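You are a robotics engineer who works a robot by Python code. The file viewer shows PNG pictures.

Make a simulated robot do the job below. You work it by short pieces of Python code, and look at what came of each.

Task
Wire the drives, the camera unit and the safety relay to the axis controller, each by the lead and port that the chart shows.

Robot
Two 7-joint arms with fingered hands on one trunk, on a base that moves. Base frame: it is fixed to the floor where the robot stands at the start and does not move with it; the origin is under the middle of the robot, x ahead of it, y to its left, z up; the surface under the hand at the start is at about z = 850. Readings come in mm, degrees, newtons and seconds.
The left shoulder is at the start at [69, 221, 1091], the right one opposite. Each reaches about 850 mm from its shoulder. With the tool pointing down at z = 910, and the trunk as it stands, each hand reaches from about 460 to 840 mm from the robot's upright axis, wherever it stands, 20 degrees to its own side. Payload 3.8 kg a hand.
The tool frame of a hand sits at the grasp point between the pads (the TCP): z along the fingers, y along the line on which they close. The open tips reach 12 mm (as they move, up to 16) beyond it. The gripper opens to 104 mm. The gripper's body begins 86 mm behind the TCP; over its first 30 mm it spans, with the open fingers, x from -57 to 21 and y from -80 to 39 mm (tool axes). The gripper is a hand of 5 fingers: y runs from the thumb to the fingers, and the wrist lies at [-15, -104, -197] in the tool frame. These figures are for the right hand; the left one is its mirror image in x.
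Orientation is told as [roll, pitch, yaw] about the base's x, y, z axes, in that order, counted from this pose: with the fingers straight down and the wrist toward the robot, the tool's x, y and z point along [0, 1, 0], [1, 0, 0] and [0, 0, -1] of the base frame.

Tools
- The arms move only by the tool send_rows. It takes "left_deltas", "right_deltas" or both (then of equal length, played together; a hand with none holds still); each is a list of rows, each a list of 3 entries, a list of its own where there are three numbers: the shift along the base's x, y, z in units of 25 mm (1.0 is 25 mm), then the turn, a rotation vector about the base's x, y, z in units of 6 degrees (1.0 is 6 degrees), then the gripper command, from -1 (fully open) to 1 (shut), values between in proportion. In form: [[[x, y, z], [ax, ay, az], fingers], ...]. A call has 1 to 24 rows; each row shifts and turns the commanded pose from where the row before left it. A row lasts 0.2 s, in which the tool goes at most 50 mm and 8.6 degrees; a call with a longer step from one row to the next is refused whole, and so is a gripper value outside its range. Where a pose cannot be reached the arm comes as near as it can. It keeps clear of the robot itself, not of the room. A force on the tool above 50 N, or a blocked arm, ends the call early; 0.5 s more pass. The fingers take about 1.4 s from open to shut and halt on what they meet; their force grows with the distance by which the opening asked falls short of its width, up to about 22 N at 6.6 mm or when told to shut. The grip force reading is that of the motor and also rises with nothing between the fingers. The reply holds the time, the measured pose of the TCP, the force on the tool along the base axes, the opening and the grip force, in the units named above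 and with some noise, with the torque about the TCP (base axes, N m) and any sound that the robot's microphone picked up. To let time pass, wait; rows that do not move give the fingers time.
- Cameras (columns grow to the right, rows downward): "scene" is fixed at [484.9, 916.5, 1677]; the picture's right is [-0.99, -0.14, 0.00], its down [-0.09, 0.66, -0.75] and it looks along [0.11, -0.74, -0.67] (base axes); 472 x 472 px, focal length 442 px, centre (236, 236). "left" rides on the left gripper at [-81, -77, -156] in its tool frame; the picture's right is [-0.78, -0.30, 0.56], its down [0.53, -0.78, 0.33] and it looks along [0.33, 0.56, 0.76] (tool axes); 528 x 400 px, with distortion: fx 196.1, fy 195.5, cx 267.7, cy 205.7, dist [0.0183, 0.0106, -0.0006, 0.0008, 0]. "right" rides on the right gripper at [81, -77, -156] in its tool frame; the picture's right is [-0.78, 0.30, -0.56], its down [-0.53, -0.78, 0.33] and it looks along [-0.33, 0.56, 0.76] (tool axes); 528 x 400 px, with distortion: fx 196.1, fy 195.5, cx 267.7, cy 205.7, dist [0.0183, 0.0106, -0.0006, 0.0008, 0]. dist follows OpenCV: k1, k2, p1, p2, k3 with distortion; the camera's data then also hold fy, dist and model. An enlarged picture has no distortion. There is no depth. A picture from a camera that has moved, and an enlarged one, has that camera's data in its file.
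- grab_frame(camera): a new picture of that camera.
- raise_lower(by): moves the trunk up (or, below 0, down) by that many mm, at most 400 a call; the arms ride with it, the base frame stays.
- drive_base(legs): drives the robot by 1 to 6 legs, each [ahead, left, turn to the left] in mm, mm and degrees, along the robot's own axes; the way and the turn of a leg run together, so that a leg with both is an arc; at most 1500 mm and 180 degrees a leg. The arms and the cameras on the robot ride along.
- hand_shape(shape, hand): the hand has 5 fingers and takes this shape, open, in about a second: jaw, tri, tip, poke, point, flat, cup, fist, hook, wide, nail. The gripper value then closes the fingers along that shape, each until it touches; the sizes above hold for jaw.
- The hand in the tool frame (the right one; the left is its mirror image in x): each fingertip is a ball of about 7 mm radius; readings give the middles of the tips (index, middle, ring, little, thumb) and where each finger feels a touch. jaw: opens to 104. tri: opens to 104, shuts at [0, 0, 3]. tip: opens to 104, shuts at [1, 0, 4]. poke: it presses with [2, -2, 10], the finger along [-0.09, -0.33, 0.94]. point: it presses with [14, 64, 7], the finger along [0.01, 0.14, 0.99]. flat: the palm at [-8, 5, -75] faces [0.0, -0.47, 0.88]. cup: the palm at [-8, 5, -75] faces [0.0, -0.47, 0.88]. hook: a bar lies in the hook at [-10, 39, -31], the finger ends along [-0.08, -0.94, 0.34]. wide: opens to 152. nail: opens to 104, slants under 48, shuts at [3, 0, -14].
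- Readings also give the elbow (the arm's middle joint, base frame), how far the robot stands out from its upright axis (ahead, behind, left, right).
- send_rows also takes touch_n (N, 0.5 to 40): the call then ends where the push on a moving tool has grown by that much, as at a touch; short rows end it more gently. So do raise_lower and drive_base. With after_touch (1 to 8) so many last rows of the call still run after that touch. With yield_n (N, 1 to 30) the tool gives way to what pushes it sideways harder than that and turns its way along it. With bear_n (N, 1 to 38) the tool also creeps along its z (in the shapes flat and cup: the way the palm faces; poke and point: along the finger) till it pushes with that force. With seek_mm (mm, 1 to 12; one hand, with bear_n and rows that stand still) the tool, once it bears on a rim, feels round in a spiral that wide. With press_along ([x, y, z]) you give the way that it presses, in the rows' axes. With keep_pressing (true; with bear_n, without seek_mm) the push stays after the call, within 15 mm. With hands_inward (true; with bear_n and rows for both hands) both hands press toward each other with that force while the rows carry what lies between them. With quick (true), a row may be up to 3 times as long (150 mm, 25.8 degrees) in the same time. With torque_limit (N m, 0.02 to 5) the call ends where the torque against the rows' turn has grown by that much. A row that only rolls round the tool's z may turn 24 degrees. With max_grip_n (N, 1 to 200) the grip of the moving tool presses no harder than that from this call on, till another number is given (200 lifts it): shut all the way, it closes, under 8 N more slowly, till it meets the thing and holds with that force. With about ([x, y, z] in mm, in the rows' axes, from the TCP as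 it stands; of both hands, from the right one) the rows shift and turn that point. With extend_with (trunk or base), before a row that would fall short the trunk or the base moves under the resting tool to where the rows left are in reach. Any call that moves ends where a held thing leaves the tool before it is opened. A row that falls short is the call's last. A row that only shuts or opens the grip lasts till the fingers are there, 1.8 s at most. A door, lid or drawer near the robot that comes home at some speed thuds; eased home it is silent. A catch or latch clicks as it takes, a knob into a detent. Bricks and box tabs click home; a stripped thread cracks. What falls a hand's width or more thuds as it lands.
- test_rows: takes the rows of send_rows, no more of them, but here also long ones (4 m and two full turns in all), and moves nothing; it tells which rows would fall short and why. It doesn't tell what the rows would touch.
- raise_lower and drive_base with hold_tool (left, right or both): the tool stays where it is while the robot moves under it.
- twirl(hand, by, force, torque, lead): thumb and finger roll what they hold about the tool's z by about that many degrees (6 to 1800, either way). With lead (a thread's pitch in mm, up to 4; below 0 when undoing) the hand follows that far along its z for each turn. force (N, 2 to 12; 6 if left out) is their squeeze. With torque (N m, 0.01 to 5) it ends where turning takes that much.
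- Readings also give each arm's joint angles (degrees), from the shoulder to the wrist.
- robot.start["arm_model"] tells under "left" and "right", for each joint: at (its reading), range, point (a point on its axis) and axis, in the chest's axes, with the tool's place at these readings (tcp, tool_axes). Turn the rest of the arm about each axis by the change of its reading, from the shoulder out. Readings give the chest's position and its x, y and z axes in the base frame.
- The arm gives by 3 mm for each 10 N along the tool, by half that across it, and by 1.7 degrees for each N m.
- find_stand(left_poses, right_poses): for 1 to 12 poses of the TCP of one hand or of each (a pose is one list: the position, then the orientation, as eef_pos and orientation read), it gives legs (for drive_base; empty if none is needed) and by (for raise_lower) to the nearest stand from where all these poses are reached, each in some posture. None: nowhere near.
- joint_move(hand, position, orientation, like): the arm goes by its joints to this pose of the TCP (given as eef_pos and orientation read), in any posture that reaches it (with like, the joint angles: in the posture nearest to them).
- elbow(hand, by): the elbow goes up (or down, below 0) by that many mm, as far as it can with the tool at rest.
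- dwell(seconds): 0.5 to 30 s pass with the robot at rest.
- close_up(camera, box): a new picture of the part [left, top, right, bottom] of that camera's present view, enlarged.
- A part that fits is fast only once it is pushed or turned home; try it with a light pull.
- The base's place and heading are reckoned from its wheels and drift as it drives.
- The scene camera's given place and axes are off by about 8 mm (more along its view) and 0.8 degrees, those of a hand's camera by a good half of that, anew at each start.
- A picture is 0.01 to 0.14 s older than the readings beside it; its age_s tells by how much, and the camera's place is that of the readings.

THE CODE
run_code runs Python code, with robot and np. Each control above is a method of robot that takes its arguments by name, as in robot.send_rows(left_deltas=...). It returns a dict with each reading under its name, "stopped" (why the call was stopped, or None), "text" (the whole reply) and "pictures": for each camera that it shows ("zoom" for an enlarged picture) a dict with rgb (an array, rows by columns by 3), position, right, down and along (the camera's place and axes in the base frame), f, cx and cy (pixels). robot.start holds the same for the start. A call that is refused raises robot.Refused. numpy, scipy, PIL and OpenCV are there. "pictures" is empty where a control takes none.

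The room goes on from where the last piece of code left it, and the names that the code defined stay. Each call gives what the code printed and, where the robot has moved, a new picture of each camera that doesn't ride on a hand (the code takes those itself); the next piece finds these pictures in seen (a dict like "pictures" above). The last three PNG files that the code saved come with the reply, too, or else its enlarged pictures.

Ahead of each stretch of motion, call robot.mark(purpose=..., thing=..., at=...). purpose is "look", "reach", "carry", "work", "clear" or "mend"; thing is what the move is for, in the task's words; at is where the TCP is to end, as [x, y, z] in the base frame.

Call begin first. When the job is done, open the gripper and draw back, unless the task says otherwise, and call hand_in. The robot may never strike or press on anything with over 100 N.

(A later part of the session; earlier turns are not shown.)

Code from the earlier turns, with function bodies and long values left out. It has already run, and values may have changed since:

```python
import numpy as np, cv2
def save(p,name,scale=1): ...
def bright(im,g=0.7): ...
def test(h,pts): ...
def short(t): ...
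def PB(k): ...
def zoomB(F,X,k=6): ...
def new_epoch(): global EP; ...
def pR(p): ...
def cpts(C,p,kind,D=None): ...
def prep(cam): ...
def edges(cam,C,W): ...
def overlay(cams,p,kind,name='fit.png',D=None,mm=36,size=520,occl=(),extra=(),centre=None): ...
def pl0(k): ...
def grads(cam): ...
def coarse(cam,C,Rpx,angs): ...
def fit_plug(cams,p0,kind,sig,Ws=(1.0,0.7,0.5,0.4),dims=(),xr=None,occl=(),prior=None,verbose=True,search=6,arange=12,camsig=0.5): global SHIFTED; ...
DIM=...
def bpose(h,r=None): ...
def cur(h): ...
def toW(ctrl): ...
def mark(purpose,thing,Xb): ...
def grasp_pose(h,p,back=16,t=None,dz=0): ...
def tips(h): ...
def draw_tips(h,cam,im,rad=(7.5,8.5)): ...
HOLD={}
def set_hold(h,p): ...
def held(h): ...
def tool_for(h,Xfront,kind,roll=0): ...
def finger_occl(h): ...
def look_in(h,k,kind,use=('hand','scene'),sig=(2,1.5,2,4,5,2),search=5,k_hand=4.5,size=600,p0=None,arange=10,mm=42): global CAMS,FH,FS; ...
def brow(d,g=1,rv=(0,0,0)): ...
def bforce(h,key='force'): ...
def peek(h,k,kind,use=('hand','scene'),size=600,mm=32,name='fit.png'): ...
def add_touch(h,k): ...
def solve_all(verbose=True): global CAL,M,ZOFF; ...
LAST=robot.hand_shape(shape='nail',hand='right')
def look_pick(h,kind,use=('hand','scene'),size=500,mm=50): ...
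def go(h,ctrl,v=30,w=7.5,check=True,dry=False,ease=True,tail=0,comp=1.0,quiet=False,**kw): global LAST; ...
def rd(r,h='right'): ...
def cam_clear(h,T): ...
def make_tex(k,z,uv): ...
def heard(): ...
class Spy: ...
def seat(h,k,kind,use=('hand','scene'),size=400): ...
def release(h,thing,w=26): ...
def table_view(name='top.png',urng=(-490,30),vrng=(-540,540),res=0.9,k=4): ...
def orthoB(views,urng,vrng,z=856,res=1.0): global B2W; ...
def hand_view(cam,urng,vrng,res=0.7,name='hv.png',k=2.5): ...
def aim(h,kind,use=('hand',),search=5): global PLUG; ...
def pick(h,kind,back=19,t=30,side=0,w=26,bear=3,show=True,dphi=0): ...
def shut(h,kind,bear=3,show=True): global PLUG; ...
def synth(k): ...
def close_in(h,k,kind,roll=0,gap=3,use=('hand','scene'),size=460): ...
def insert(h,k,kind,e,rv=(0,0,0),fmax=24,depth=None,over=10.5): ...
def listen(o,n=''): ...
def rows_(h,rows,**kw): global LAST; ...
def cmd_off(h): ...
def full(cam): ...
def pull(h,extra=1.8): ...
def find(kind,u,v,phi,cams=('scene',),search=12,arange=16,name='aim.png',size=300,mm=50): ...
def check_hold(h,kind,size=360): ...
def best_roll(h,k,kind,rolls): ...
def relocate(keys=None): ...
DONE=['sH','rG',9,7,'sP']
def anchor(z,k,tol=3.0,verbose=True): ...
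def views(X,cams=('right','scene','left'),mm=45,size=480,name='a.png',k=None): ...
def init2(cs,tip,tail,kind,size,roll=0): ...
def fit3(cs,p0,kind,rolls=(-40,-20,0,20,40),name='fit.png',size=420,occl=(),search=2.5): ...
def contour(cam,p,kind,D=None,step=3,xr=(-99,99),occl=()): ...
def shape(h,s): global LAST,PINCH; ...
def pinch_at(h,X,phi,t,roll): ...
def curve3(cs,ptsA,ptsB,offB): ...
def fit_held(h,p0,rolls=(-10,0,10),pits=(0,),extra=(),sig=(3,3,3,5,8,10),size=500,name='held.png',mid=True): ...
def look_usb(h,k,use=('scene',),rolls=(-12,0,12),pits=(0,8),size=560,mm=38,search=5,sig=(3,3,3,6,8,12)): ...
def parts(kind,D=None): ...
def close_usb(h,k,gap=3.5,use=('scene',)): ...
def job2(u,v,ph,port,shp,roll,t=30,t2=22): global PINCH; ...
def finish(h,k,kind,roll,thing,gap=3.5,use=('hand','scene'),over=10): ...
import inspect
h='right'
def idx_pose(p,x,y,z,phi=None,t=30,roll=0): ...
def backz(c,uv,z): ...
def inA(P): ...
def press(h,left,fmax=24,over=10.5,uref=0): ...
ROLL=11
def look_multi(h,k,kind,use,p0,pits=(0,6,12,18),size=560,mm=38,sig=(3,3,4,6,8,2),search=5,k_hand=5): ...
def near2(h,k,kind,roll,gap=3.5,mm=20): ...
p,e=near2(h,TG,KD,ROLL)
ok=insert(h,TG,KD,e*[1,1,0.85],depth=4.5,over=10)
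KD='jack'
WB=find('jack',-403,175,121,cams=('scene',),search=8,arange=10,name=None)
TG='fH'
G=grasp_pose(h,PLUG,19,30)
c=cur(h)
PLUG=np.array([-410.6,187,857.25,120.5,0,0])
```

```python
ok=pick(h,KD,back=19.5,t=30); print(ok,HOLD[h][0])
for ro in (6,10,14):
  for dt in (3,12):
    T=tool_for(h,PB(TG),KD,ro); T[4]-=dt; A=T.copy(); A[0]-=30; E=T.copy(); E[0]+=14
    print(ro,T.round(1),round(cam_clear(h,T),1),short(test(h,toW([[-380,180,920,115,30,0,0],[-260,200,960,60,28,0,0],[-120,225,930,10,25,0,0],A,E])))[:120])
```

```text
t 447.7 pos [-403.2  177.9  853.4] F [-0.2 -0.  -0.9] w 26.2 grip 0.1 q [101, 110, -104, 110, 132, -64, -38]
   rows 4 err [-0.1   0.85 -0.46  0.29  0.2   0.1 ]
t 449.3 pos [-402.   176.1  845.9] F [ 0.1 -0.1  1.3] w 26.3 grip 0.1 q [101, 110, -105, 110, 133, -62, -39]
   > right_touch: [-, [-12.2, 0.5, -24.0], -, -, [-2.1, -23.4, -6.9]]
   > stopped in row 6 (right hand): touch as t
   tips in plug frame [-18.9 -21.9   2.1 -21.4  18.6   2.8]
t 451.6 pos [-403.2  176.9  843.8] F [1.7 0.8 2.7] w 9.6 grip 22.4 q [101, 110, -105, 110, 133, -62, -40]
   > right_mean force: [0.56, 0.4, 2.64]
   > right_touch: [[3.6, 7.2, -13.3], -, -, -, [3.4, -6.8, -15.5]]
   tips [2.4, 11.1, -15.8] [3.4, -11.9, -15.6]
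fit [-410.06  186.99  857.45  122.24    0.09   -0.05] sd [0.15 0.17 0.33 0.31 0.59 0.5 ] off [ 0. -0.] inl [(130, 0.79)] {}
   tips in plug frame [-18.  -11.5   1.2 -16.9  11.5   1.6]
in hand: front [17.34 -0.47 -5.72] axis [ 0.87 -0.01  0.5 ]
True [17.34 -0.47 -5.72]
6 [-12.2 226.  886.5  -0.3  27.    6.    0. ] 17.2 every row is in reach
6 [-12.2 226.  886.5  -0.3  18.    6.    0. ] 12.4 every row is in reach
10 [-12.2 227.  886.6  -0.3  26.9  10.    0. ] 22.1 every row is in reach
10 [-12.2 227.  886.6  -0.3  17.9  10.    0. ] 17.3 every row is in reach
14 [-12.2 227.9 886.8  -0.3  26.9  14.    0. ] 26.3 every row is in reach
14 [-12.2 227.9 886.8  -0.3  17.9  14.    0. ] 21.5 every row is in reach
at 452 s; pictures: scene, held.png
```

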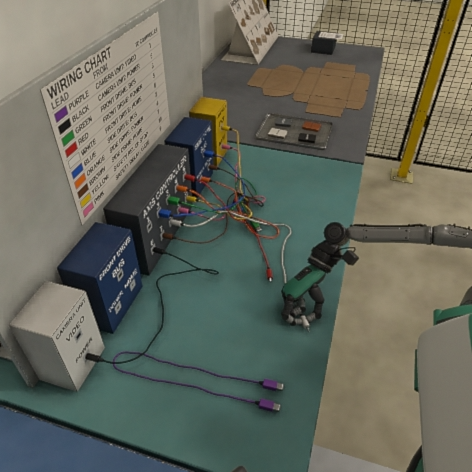

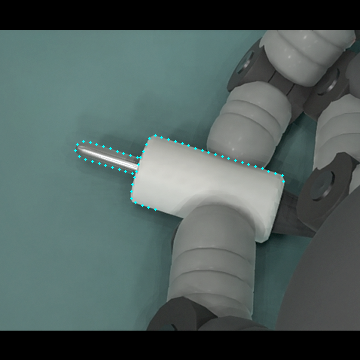

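```python
ROLL=11
pre=tool_for(h,PB(TG)-[DIM[KD]['Lp']+20,0,0],KD,ROLL); pre[4]-=3
mark('carry','white lead plug to front drive HOME',pre)
c=cur(h)
go(h,[np.r_[c[:3]+[3,0,45],c[3:6],0],[-375,195,985,105,30,2,0],[-240,235,1015,50,28,6,0],[-140,235,960,12,27,9,0],np.r_[pre[:3]+[-40,2,14],pre[3]+2,pre[4:6],0],pre],tail=1)
p,e=look_multi(h,TG,KD,('hand','scene'),held(h),pits=(0,7,14))
```

```text
t 456.7 pos [-46.4 225.7 884.4] F [ 0.8  0.  -0.3] w 7.6 grip 10.6 q [90, 43, -76, 74, 45, -88, 132]
   > right_touch: [[2.0, 5.9, -14.1], -, -, -, [1.6, -8.0, -13.6]]
   rows 24 err [-0.36 -1.46 -2.23 -0.45 -0.24  0.5 ]
  anchor right [1.6  0.73] mm, score 0.74
0 [-31.3  225.43 895.96   0.84   2.31  11.97] [0.73 0.67]
7 [-31.28 225.42 895.94   0.92   2.49  12.01] [0.72 0.67]
14 [-31.18 225.58 896.17   1.99   6.67  11.91] [0.71 0.61]
tip-hole [-17.42   0.63  -3.56] yaw,pitch,roll [ 0.84  2.31 11.97] [0.73 0.67] [True, True]
in hand: front [18.61 -2.2  -3.34] axis [ 0.91 -0.04  0.42]
tips [-18.  -11.1   3.9 -18.9  11.9   4.1]
at 457 s; pictures: scene, fit.png
```

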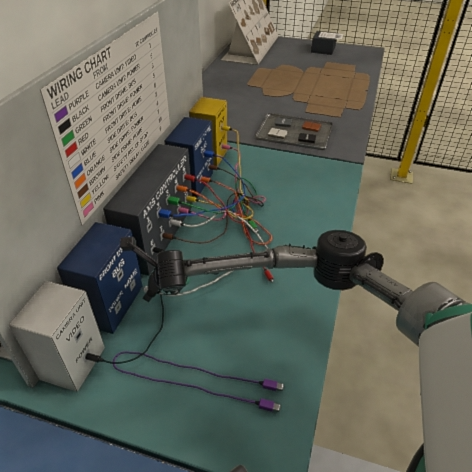

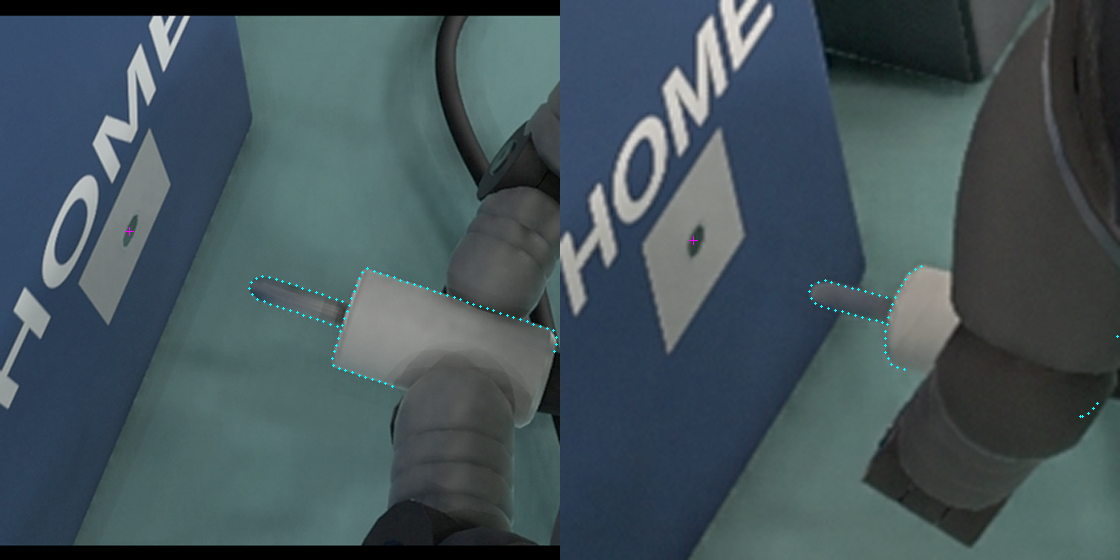

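```python
ok,e=finish(h,TG,KD,ROLL,'white lead plug into front drive HOME')
```

```text
camera clear 24.7 every row is in reach
t 458.2 pos [-32.3 224.8 887.8] F [-1.6  0.5 -1.2] w 8.0 grip 9.9 q [91, 38, -76, 66, 46, -88, 128]
   > right_touch: [[2.7, 6.6, -13.0], -, -, -, [3.7, -8.2, -13.0]]
   rows 5 err [ 0.62 -0.69 -1.33  0.2   0.34 -0.1 ]
  anchor right [1.81 0.73] mm, score 0.74
fit [-18.54 225.66 899.75   0.56   0.17  11.83] sd [0.11 0.14 0.29 0.24 0.64 1.97] off [ 0.   -0.02  0.    0.02] inl [(133, 0.76), (42, 0.57)] {}
tip-hole [-4.64  0.8  -0.29] yaw,pitch,roll [ 0.56  0.17 11.83]
in hand: front [17.31 -3.58 -4.68] axis [ 0.91 -0.04  0.42]
t 460.7 pos [-21.2 224.9 888.7] F [-2.1  0.9  0.1] w 8.3 grip 21.5 q [92, 36, -76, 62, 45, -87, 126]
   > right_touch: [[3.4, 6.1, -12.0], -, -, -, [4.1, -8.2, -11.2]]
   in by 6.5
   SOUND rows heard: snap
t 462.0 pos [ -9.6 225.4 889. ] F [-16.4   2.1  -0.6] w 8.2 grip 22.1 q [92, 32, -76, 55, 45, -85, 124]
   > right_touch: [[1.0, 5.7, -10.1], -, -, -, [1.0, -7.0, -10.8]]
   > heard: snap
   in by 18.1 [4.1, 10.8, -13.3] [0.0, -12.5, -16.2]
t 463.1 pos [-13.7 225.6 888.5] F [4.7 1.  0.3] w 6.7 grip 22.1 q [94, 34, -79, 59, 47, -86, 126]
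   > right_touch: [[1.6, 4.8, -10.3], -, -, -, [4.1, -7.6, -10.3]]
   pull: L 10.6 moved -4.1 F [4.7 1.  0.3]
fit [  0.84 225.03 900.21  -1.16   2.07  -0.03] sd [0.27 0.22 0.26 0.33 0.87 1.98] off [ 2.    1.17 -0.02 -0.02] inl [(86, 0.84), (18, 0.5)] {}
   seat [ 0.84  0.03  0.13 -1.16  2.07 -0.03]
OK
at 463 s; pictures: scene, near.png, fit.png
```

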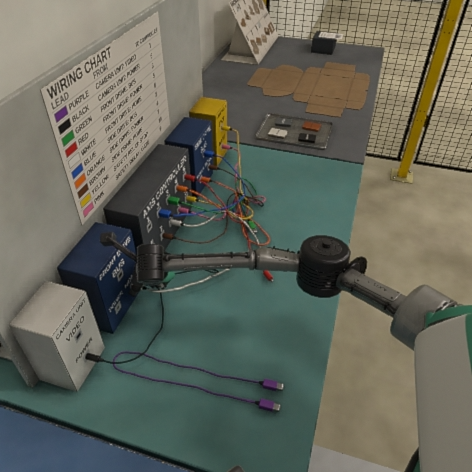

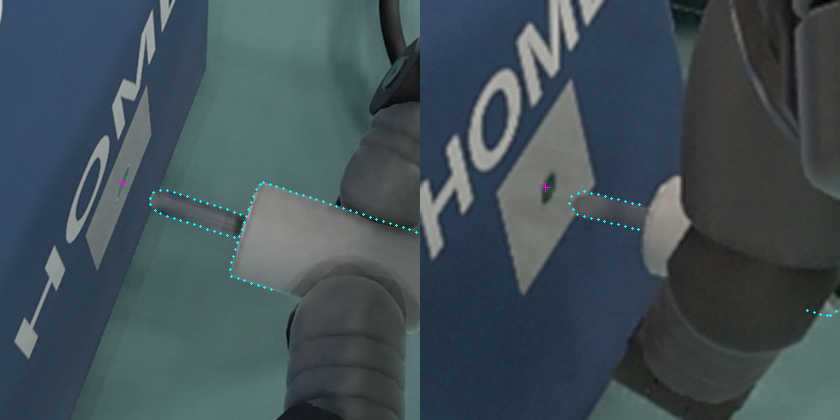

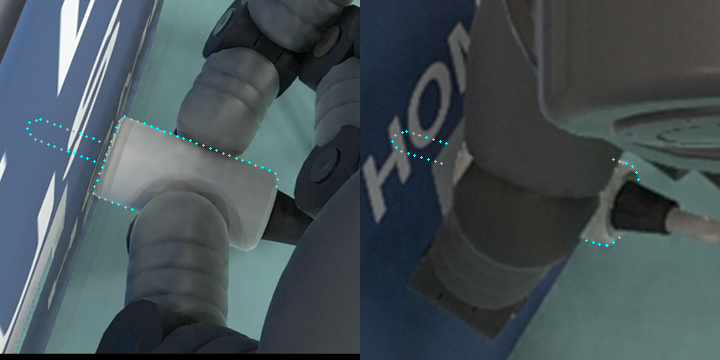

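```python
table_view(name='top.png',urng=(-400,30),vrng=(-400,320),res=0.6)
KD='barrel'; R1=find('barrel',-290,58,112,cams=('scene',),search=14,arange=20,name='aim.png',size=420); print(R1)
```

```text
fit [-296.72   71.73  857.24  134.99    0.21    0.03] sd [0.24 0.46 0.4  0.39 0.47 0.5 ] off [0.   0.01] inl [(100, 0.87)] {}
[-296.72   71.73  857.24  134.99    0.21    0.03]
at 463 s; pictures: top.png, aim.png
```

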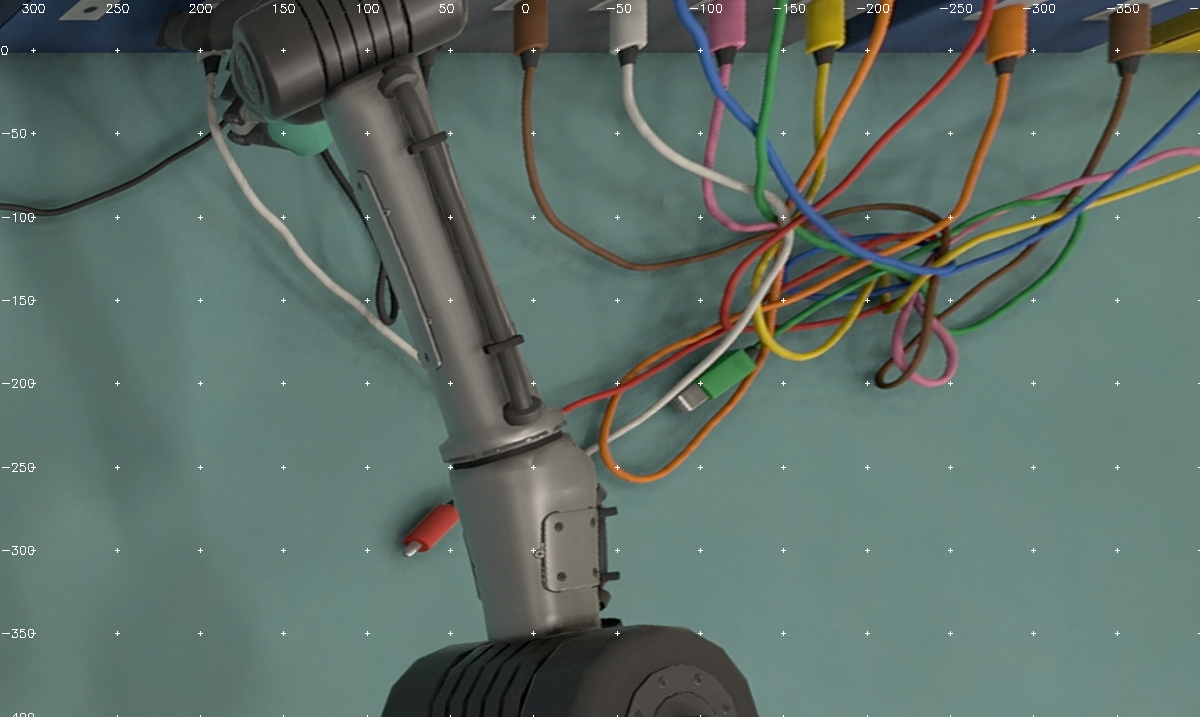

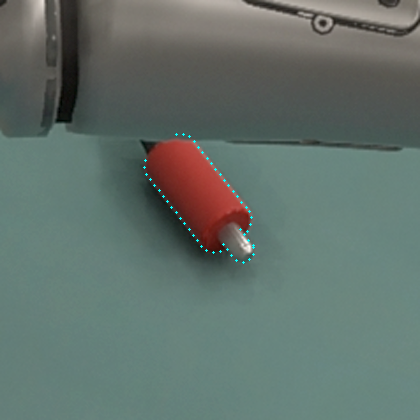

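```python
PLUG=R1.copy(); G=grasp_pose(h,PLUG,19.5,30); c=cur(h)
path=[np.r_[c[:3]+[-14,0,22],c[3:6],24],[-105,215,945,12,27,7,26],[-225,120,960,85,30,2,26],np.r_[G[:2]+[6,2],G[2]+70,G[3]-4,G[4:6],26],np.r_[G[:2],G[2]+42,G[3:6],26]]
t=short(test(h,toW(path+[np.r_[G,26]]))); print(t)
if 'every row' in t:
    release(h,'white lead plug',w=24)
    TG='fP'; mark('reach','red lead plug',G)
    go(h,path,tail=1)
    aim(h,KD); print(PLUG); table_view(name='top.png',urng=(-400,30),vrng=(-400,320),res=0.6)
```

```text
every row is in reach
t 464.2 pos [-13.3 223.8 889.6] F [-0.4  0.2 -0.1] w 23.4 grip 0.0 q [94, 34, -78, 58, 47, -86, 125]
t 469.0 pos [-286.    64.2  885. ] F [-0.5 -0.3 -0.6] w 26.0 grip 0.1 q [83, 73, -74, 50, 132, -96, -57]
   rows 23 err [ 0.55  1.66 -0.75  0.02  0.3  -0.1 ]
fit [-298.75   71.45  857.02  134.85    0.12    0.05] sd [0.13 0.18 0.39 0.43 0.47 0.5 ] off [-0.    0.01] inl [(82, 0.82)] {}
[-298.75   71.45  857.02  134.85    0.12    0.05]
at 469 s; pictures: scene, aim.png, top.png
```

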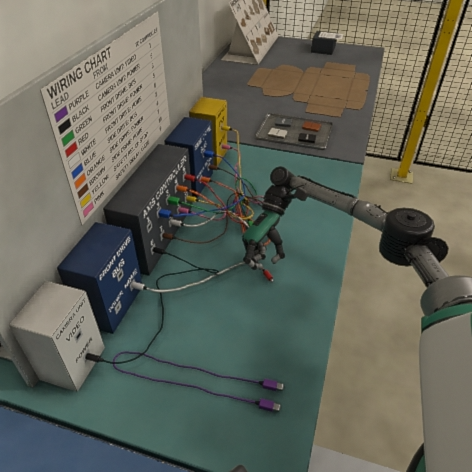

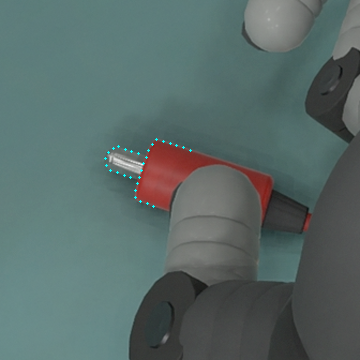

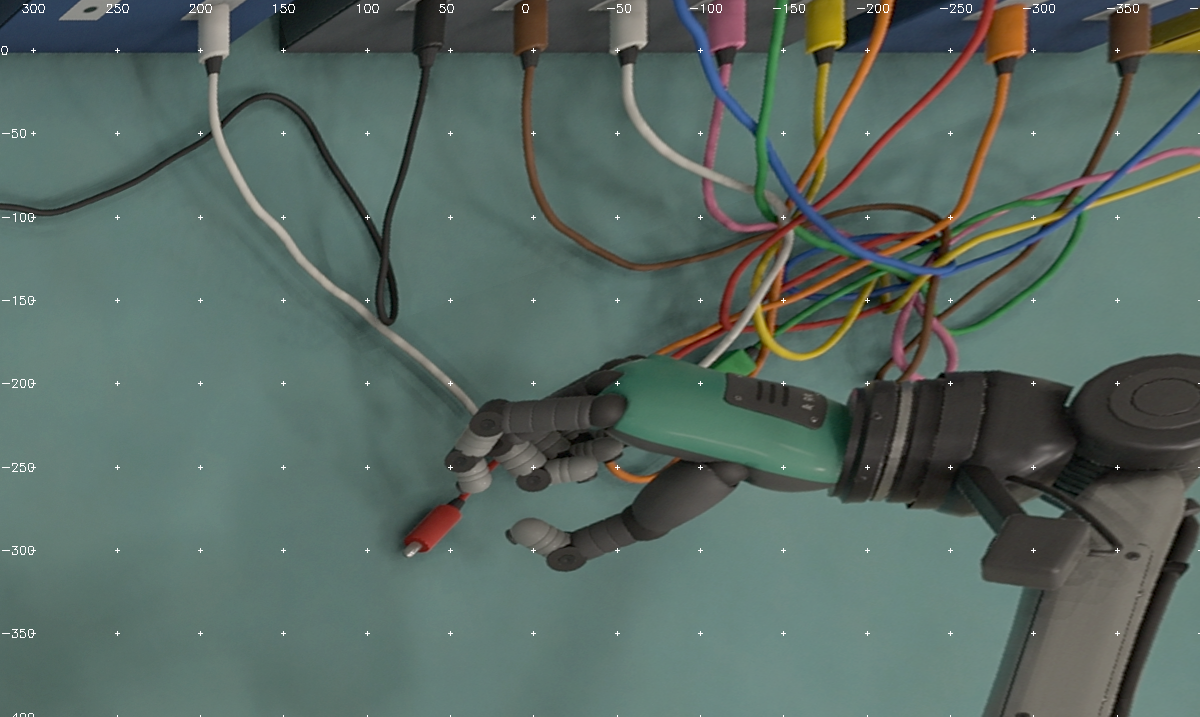

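```python
ok=pick(h,KD,back=19.5,t=30); print(ok,HOLD[h][0])
for ro in (6,10,14):
  for dt in (3,14):
    T=tool_for(h,PB(TG),KD,ro); T[4]-=dt; A=T.copy(); A[0]-=30; E=T.copy(); E[0]+=14
    print(ro,T.round(1),round(cam_clear(h,T),1),short(test(h,toW([[-280,70,910,125,30,0,0],[-180,250,930,90,28,0,0],[-120,340,930,70,25,0,0],A,E])))[:120])
```

```text
t 470.2 pos [-288.6   62.6  851.5] F [0.  0.3 0.4] w 26.0 grip 0.0 q [81, 74, -74, 52, 133, -93, -60]
   rows 4 err [ 0.05  0.31 -2.03  0.16 -0.5  -0.  ]
t 471.8 pos [-287.8   63.3  845. ] F [-0.3  0.2  1.8] w 26.2 grip 0.0 q [80, 74, -74, 52, 133, -92, -60]
   > right_touch: [-, [-12.1, 2.7, -23.3], -, -, -]
   > stopped in row 6 (right hand): touch as t
   tips in plug frame [-18.8 -22.1   1.6 -19.5  19.    1.4]
t 473.9 pos [-286.6   62.3  843.6] F [-0.9  0.3  2.4] w 6.6 grip 21.7 q [80, 74, -74, 52, 133, -92, -60]
   > right_mean force: [-0.41, -0.15, 3.32]
   > right_touch: [[4.2, 6.1, -12.2], -, -, -, [2.8, -8.8, -13.9]]
   tips [3.4, 9.1, -14.3] [3.7, -13.2, -14.9]
fit [-298.27   70.59  856.91  137.4    -0.24    0.  ] sd [0.14 0.16 0.31 0.37 0.69 0.5 ] off [-0.    0.01] inl [(111, 0.86)] {}
   tips in plug frame [-18.7 -10.7   0.7 -17.8  11.6   1.4]
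in hand: front [18.85 -2.4  -4.63] axis [ 0.87 -0.04  0.5 ]
True [18.85 -2.4  -4.63]
6 [-14.2 294.6 886.6  -2.4  26.5   6.    0. ] 17.2 every row is in reach
6 [-14.2 294.6 886.6  -2.4  15.5   6.    0. ] 10.5 every row is in reach
10 [-14.2 295.5 886.6  -2.4  26.3  10.    0. ] 21.9 every row is in reach
10 [-14.2 295.5 886.6  -2.4  15.3  10.    0. ] 15.2 every row is in reach
14 [-14.2 296.5 886.7  -2.5  26.1  14.    0. ] 25.9 every row is in reach
14 [-14.2 296.5 886.7  -2.5  15.1  14.    0. ] 19.2 every row is in reach
at 474 s; pictures: scene, held.png
```

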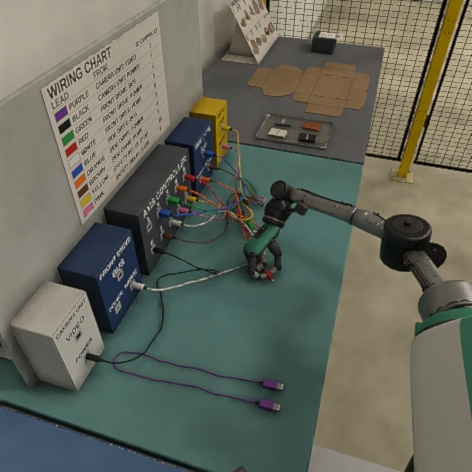

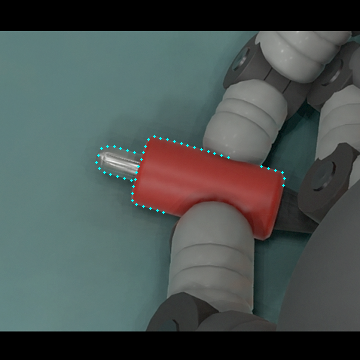

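```python
ROLL=12
pre=tool_for(h,PB(TG)-[DIM[KD]['Lp']+20,0,0],KD,ROLL); pre[4]-=3
mark('carry','red lead plug to front drive POWER',pre)
c=cur(h)
go(h,[np.r_[c[:3]+[-2,5,28],c[3:6],0],[-265,110,905,118,30,0,0],[-215,170,915,100,29,2,0]],v=24,ease=False)
print(bforce(h))
if np.linalg.norm(bforce(h))<2.5:
    go(h,[[-175,235,918,92,28,3,0],[-140,300,918,85,28,4,0]],v=20,touch_n=3.5,ease=False)
print(bforce(h),LAST['stopped'])
table_view(name='top.png',urng=(-400,30),vrng=(-460,320),res=0.62); check_hold(h,KD)
```

```text
t 475.8 pos [-214.8  168.4  912.5] F [ 1.6 -2.8 -0.2] w 6.4 grip 22.1 q [82, 85, -70, 90, 120, -58, -5]
   > right_touch: [[4.2, 4.9, -12.4], -, -, -, [3.4, -8.2, -12.2]]
   rows 7 err [ 0.22 -1.57 -2.5  -0.09  0.6   0.1 ]
[ 1.6  -2.77 -0.2 ]
[ 1.6  -2.77 -0.2 ] None
fit [-218.08  181.22  925.16  102.59    4.97    2.01] sd [0.2  0.14 0.46 0.34 0.73 0.99] off [0. 0.] inl [(110, 0.96)] {}
in hand: front [17.68 -1.52 -4.47] axis [ 0.91 -0.05  0.42]
at 476 s; pictures: scene, top.png, held.png
```

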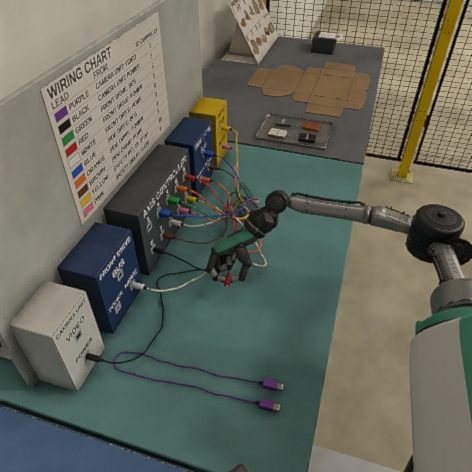

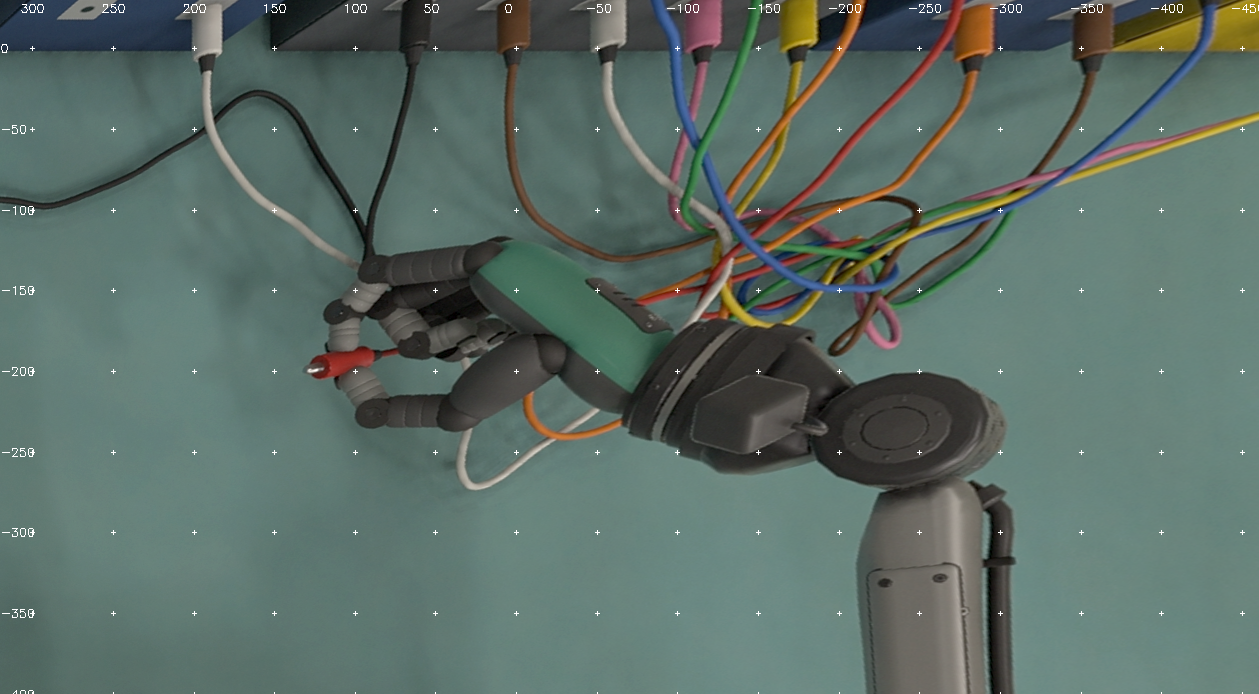

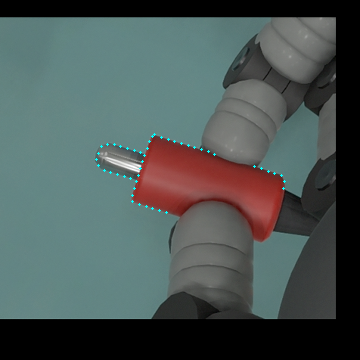

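```python
Fs=full('scene')
z=zoomB(Fs,[-135,-140,880],k=6); save(bright(z['rgb']),'z.png',2.4)
z2=zoomB(Fs,[-135,-200,880],k=4); save(bright(z2['rgb']),'z2.png',2.4)
save(full('right')['rgb'],'r.png',2)
```

```text
at 476 s; pictures: z.png, z2.png, r.png
```

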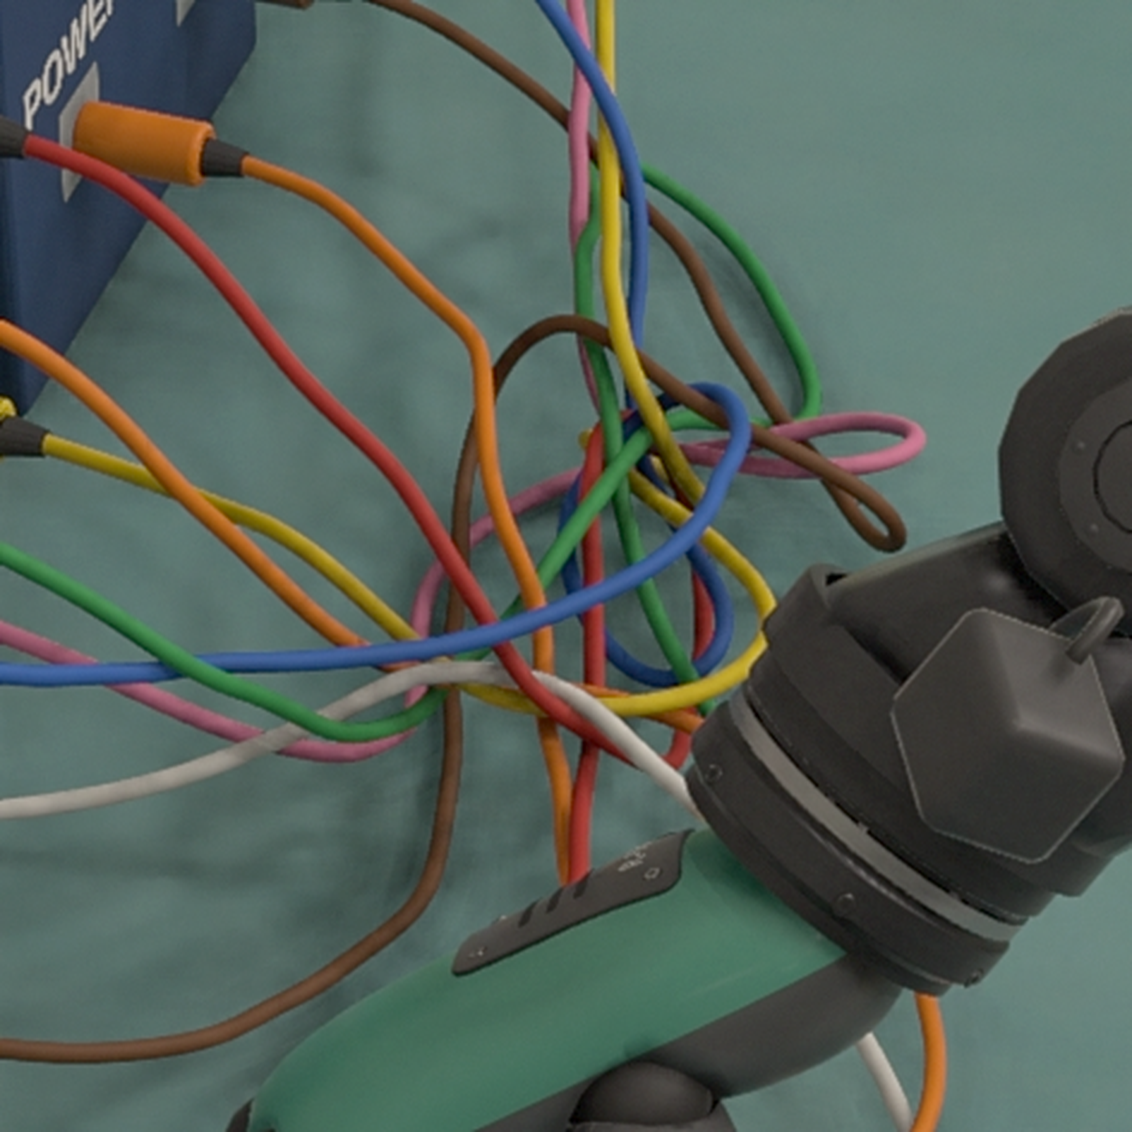

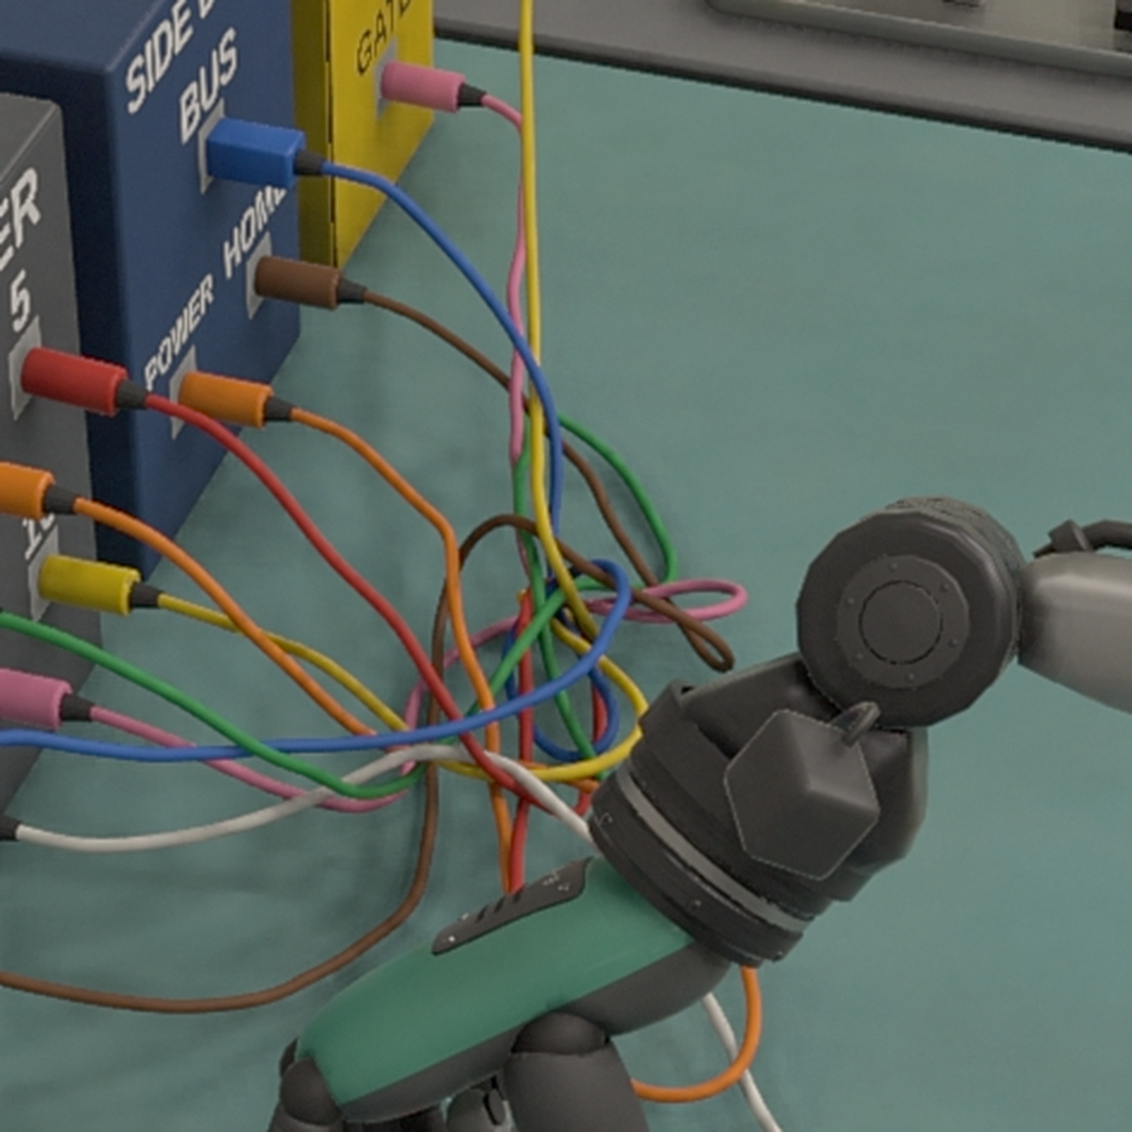

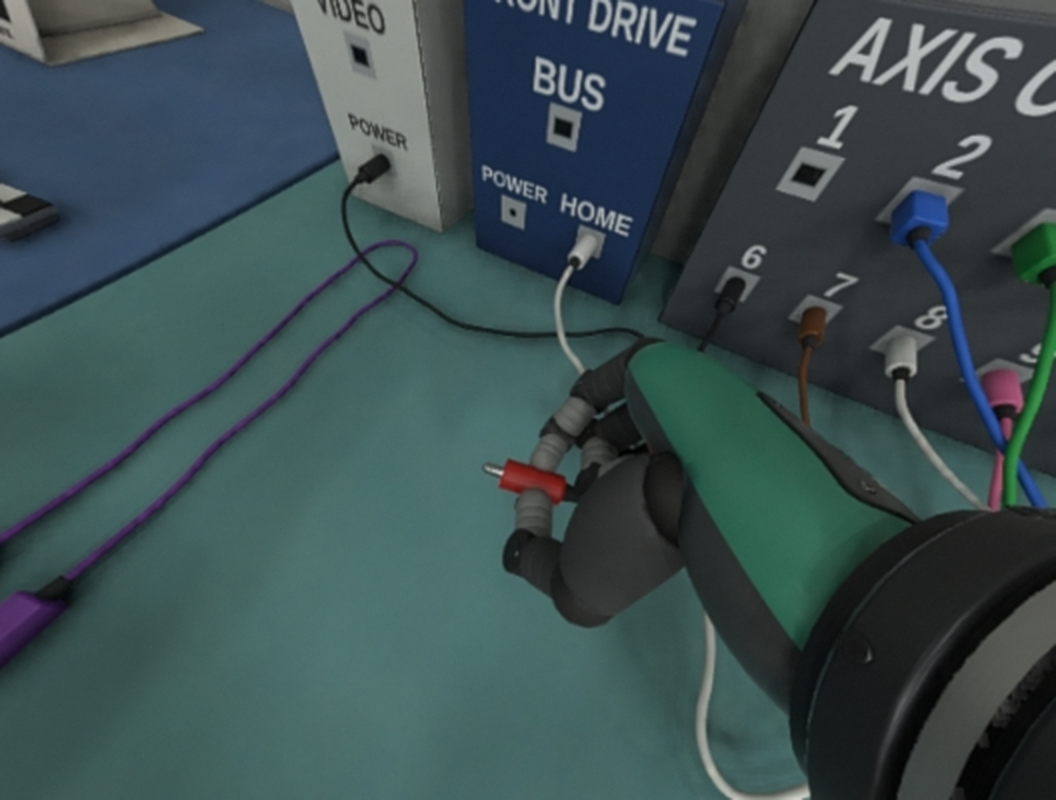

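```python
def knot(name='z.png',X=(-135,-170,880),k=4.5,sc=1.7):
    z=zoomB(full('scene'),list(X),k=k); save(bright(z['rgb']),name,sc)
go(h,[[-195,200,916,97,28,3,0],[-178,232,918,94,28,3,0]],v=14,touch_n=3.3,ease=False,comp=0)
print(bforce(h),LAST['stopped']); knot(sc=2.2)
```

```text
t 479.3 pos [-176.1  231.7  921.1] F [ 1.1 -3.  -0.1] w 6.4 grip 21.7 q [84, 78, -69, 95, 104, -54, 17]
   > right_touch: [[3.4, 4.7, -11.6], -, -, -, [3.3, -8.1, -11.9]]
   rows 6 err [ 1.91 -0.27  3.1   0.11 -0.2  -0.4 ]
[ 1.12 -2.95 -0.1 ] None
at 479 s; pictures: scene, z.png
```

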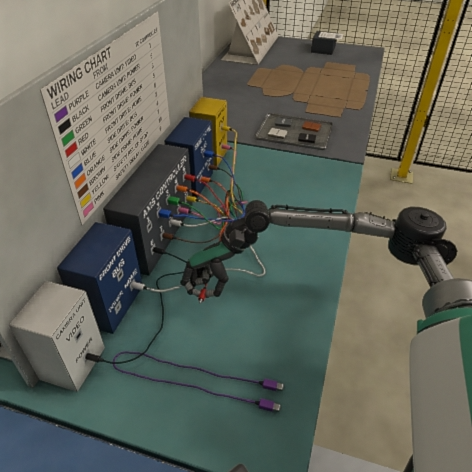

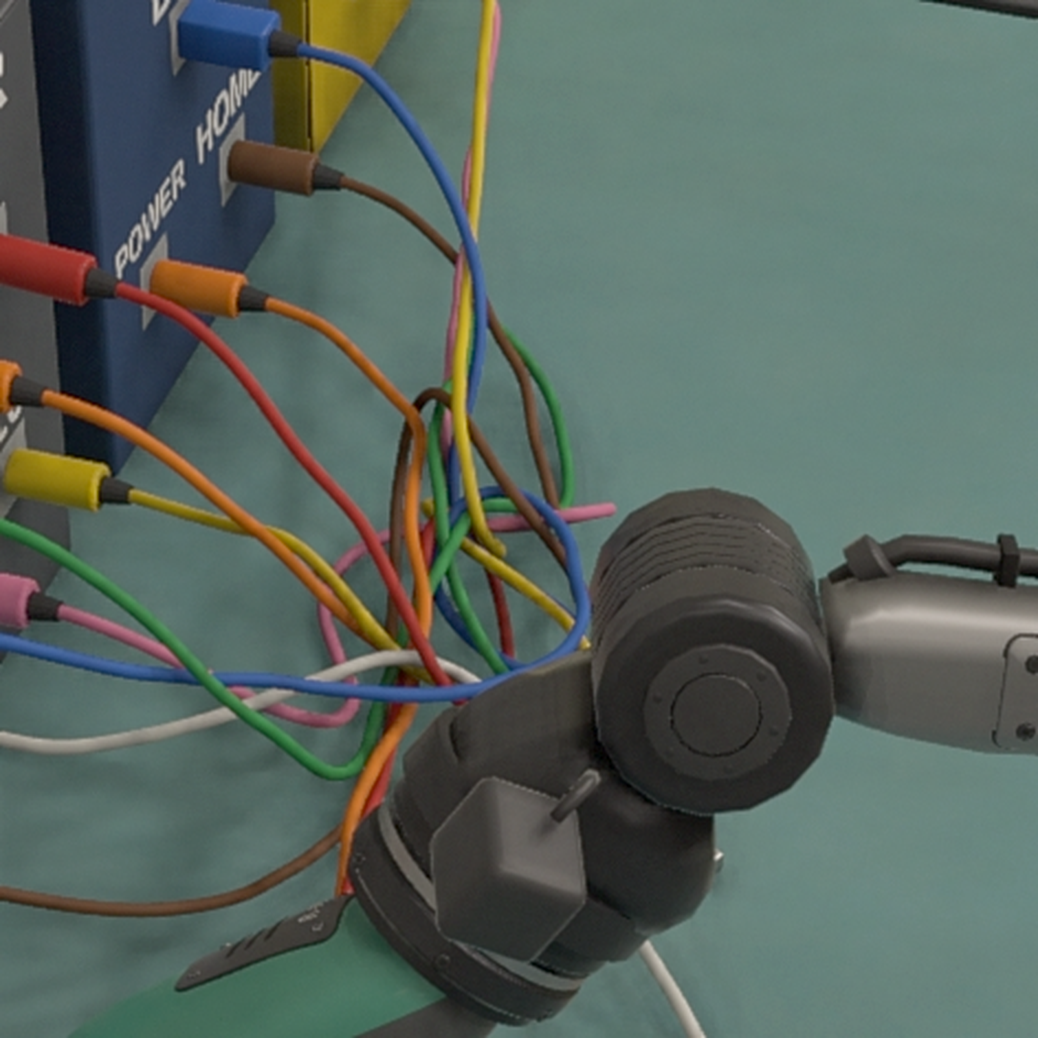

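```python
go(h,[[-150,285,918,90,28,4,0],[-125,345,918,84,28,4,0]],v=16,touch_n=3.5,ease=False,comp=0)
print(bforce(h),LAST['stopped']); knot(sc=2.2,X=(-125,-130,880),k=4); check_hold(h,KD)
```

```text
t 484.8 pos [-126.4  346.2  918.7] F [ 0.6 -2.7 -0.5] w 5.4 grip 21.7 q [93, 63, -78, 98, 82, -53, 52]
   > right_touch: [[2.4, 5.3, -12.1], -, -, -, [2.4, -8.5, -13.9]]
   rows 8 err [-1.44  1.18  0.7   0.01  0.    0.3 ]
[ 0.58 -2.74 -0.5 ] None
fit [-127.37  358.87  929.69   88.27    3.33    4.11] sd [0.2  0.12 0.48 0.31 0.76 0.99] off [-0.    0.01] inl [(119, 0.82)] {}
in hand: front [16.13 -3.08 -3.64] axis [ 0.9  -0.08  0.42]
at 485 s; pictures: scene, z.png, held.png
```

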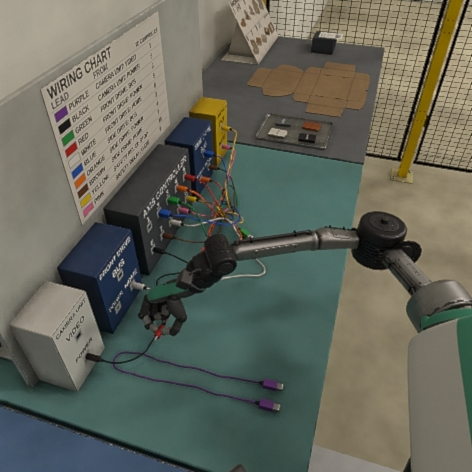

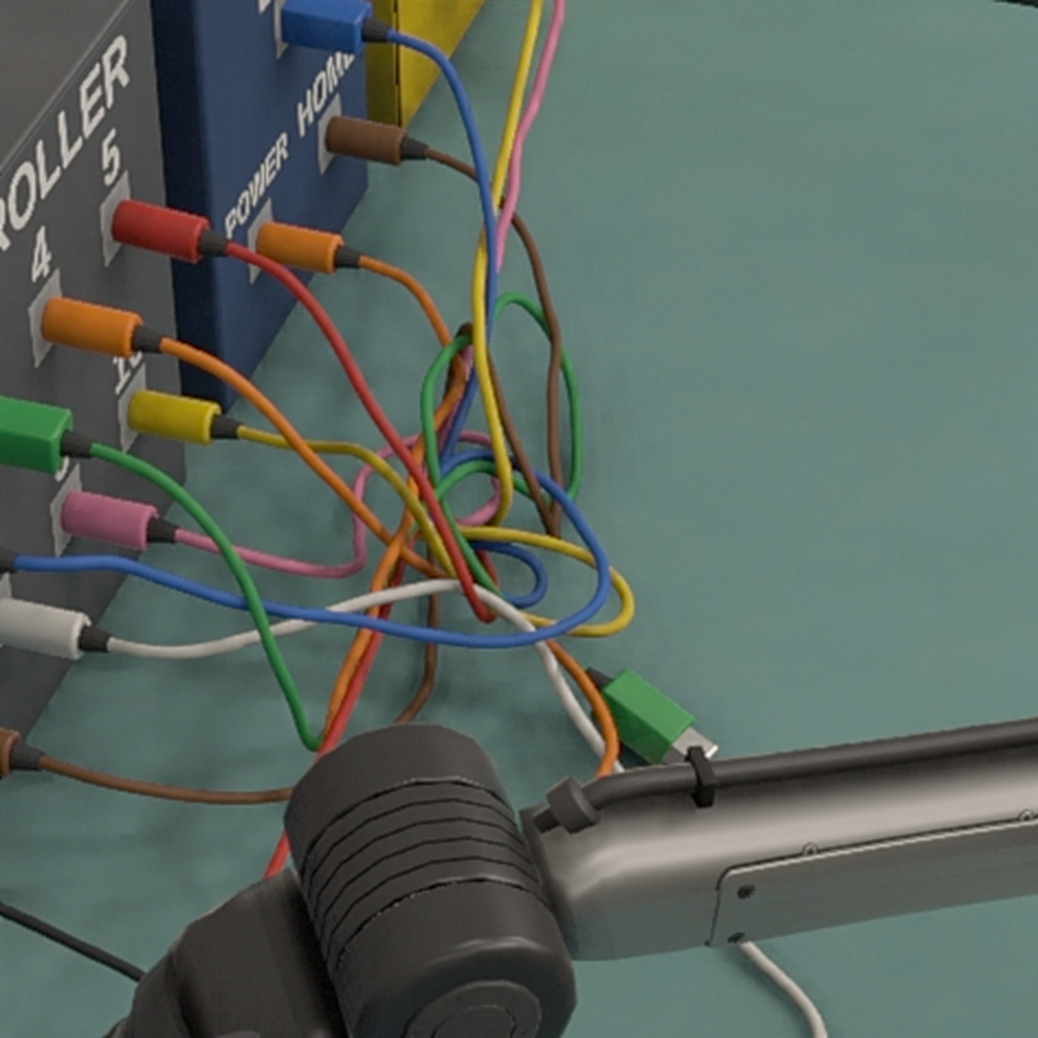

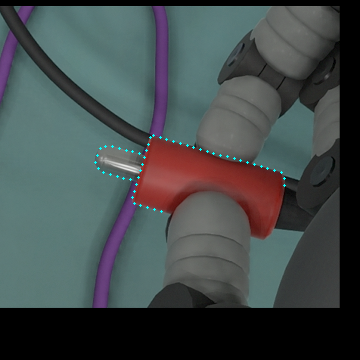

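```python
pre=tool_for(h,PB(TG)-[DIM[KD]['Lp']+20,0,0],KD,ROLL); pre[4]-=2
go(h,[[-122,385,916,80,27,5,0],[-108,368,912,55,26,7,0],[-88,312,902,15,25,10,0],np.r_[pre[:3]+[-20,1,4],pre[3]+1,pre[4:6],0],pre],v=20,tail=1)
p,e=look_multi(h,TG,KD,('hand','scene'),held(h),pits=(0,7,14))
```

```text
t 488.2 pos [-40.8 295.1 888.2] F [-0.5 -0.8 -0.8] w 4.5 grip 21.9 q [96, 32, -80, 67, 51, -95, 135]
   > right_touch: [[2.4, 4.0, -9.9], -, -, -, [4.3, -7.5, -12.1]]
   rows 16 err [ 1.42 -0.02 -1.56  0.3  -0.15  0.03]
  anchor right [ 1.61 -0.49] mm, score 0.83
0 [-27.11 294.8  898.74  -3.15  -1.29  10.82] [0.58 0.65]
7 [-27.11 294.79 898.77  -3.15  -1.17  12.9 ] [0.58 0.64]
14 [-27.08 294.8  898.85  -3.07  -0.8   13.03] [0.59 0.64]
tip-hole [-18.23  -0.69  -1.54] yaw,pitch,roll [-3.15 -1.29 10.82] [0.58 0.65] [True, True]
in hand: front [16.44 -2.91 -4.34] axis [ 0.92 -0.01  0.4 ]
tips [-15.5 -10.9   2.5 -14.8   9.3   5.3]
at 489 s; pictures: scene, fit.png
```

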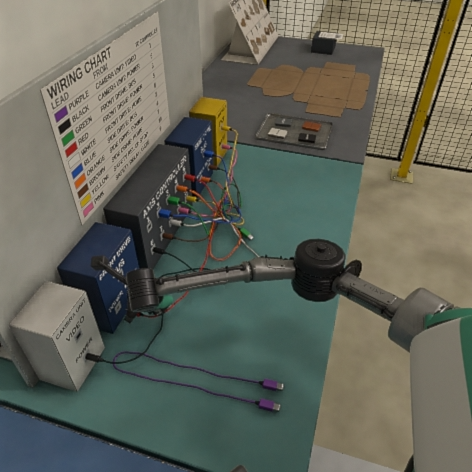

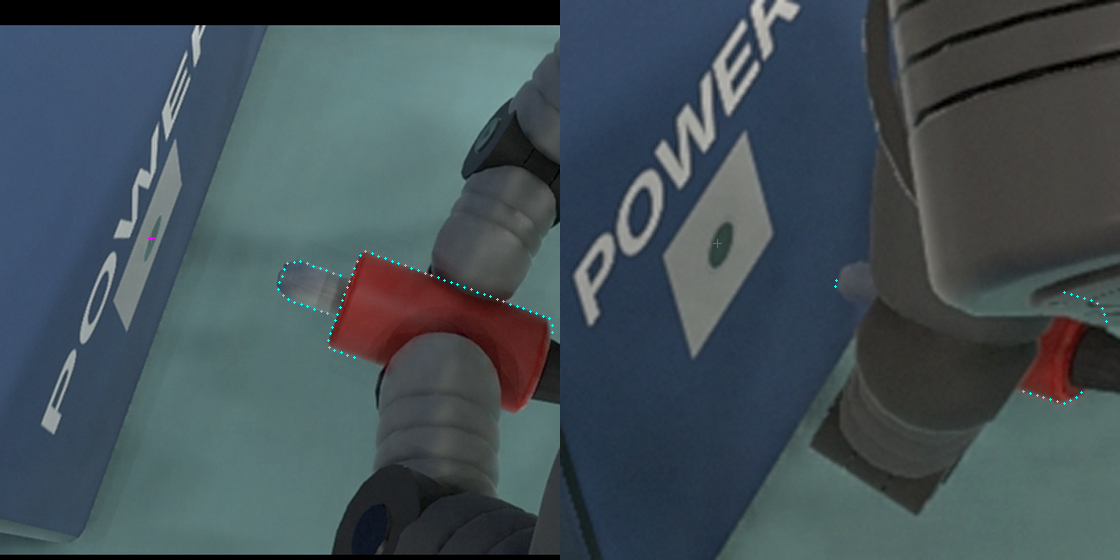

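```python
p,e=near2(h,TG,KD,ROLL,mm=26)
```

```text
camera clear 25.3 every row is in reach
t 492.5 pos [-26.3 295.6 888. ] F [-0.1 -0.1 -0.6] w 5.3 grip 12.8 q [96, 31, -80, 64, 50, -92, 132]
   > right_touch: [[1.7, 3.4, -9.1], -, -, -, [1.5, -9.5, -9.6]]
   rows 5 err [-0.55  1.12 -1.23 -0.12 -0.01 -0.15]
  anchor right [1.94 0.42] mm, score 0.63
fit [-12.33 297.78 897.94   0.88  -0.94  10.9 ] sd [0.12 0.14 0.43 0.22 0.68 1.99] off [-0.01  0.02] inl [(116, 0.7)] {}
pred [-4.04  1.1  -1.24] tip-hole [-3.44  2.91 -2.29] [ 0.88 -0.94 10.9 ]
at 493 s; pictures: scene, fit.png
```

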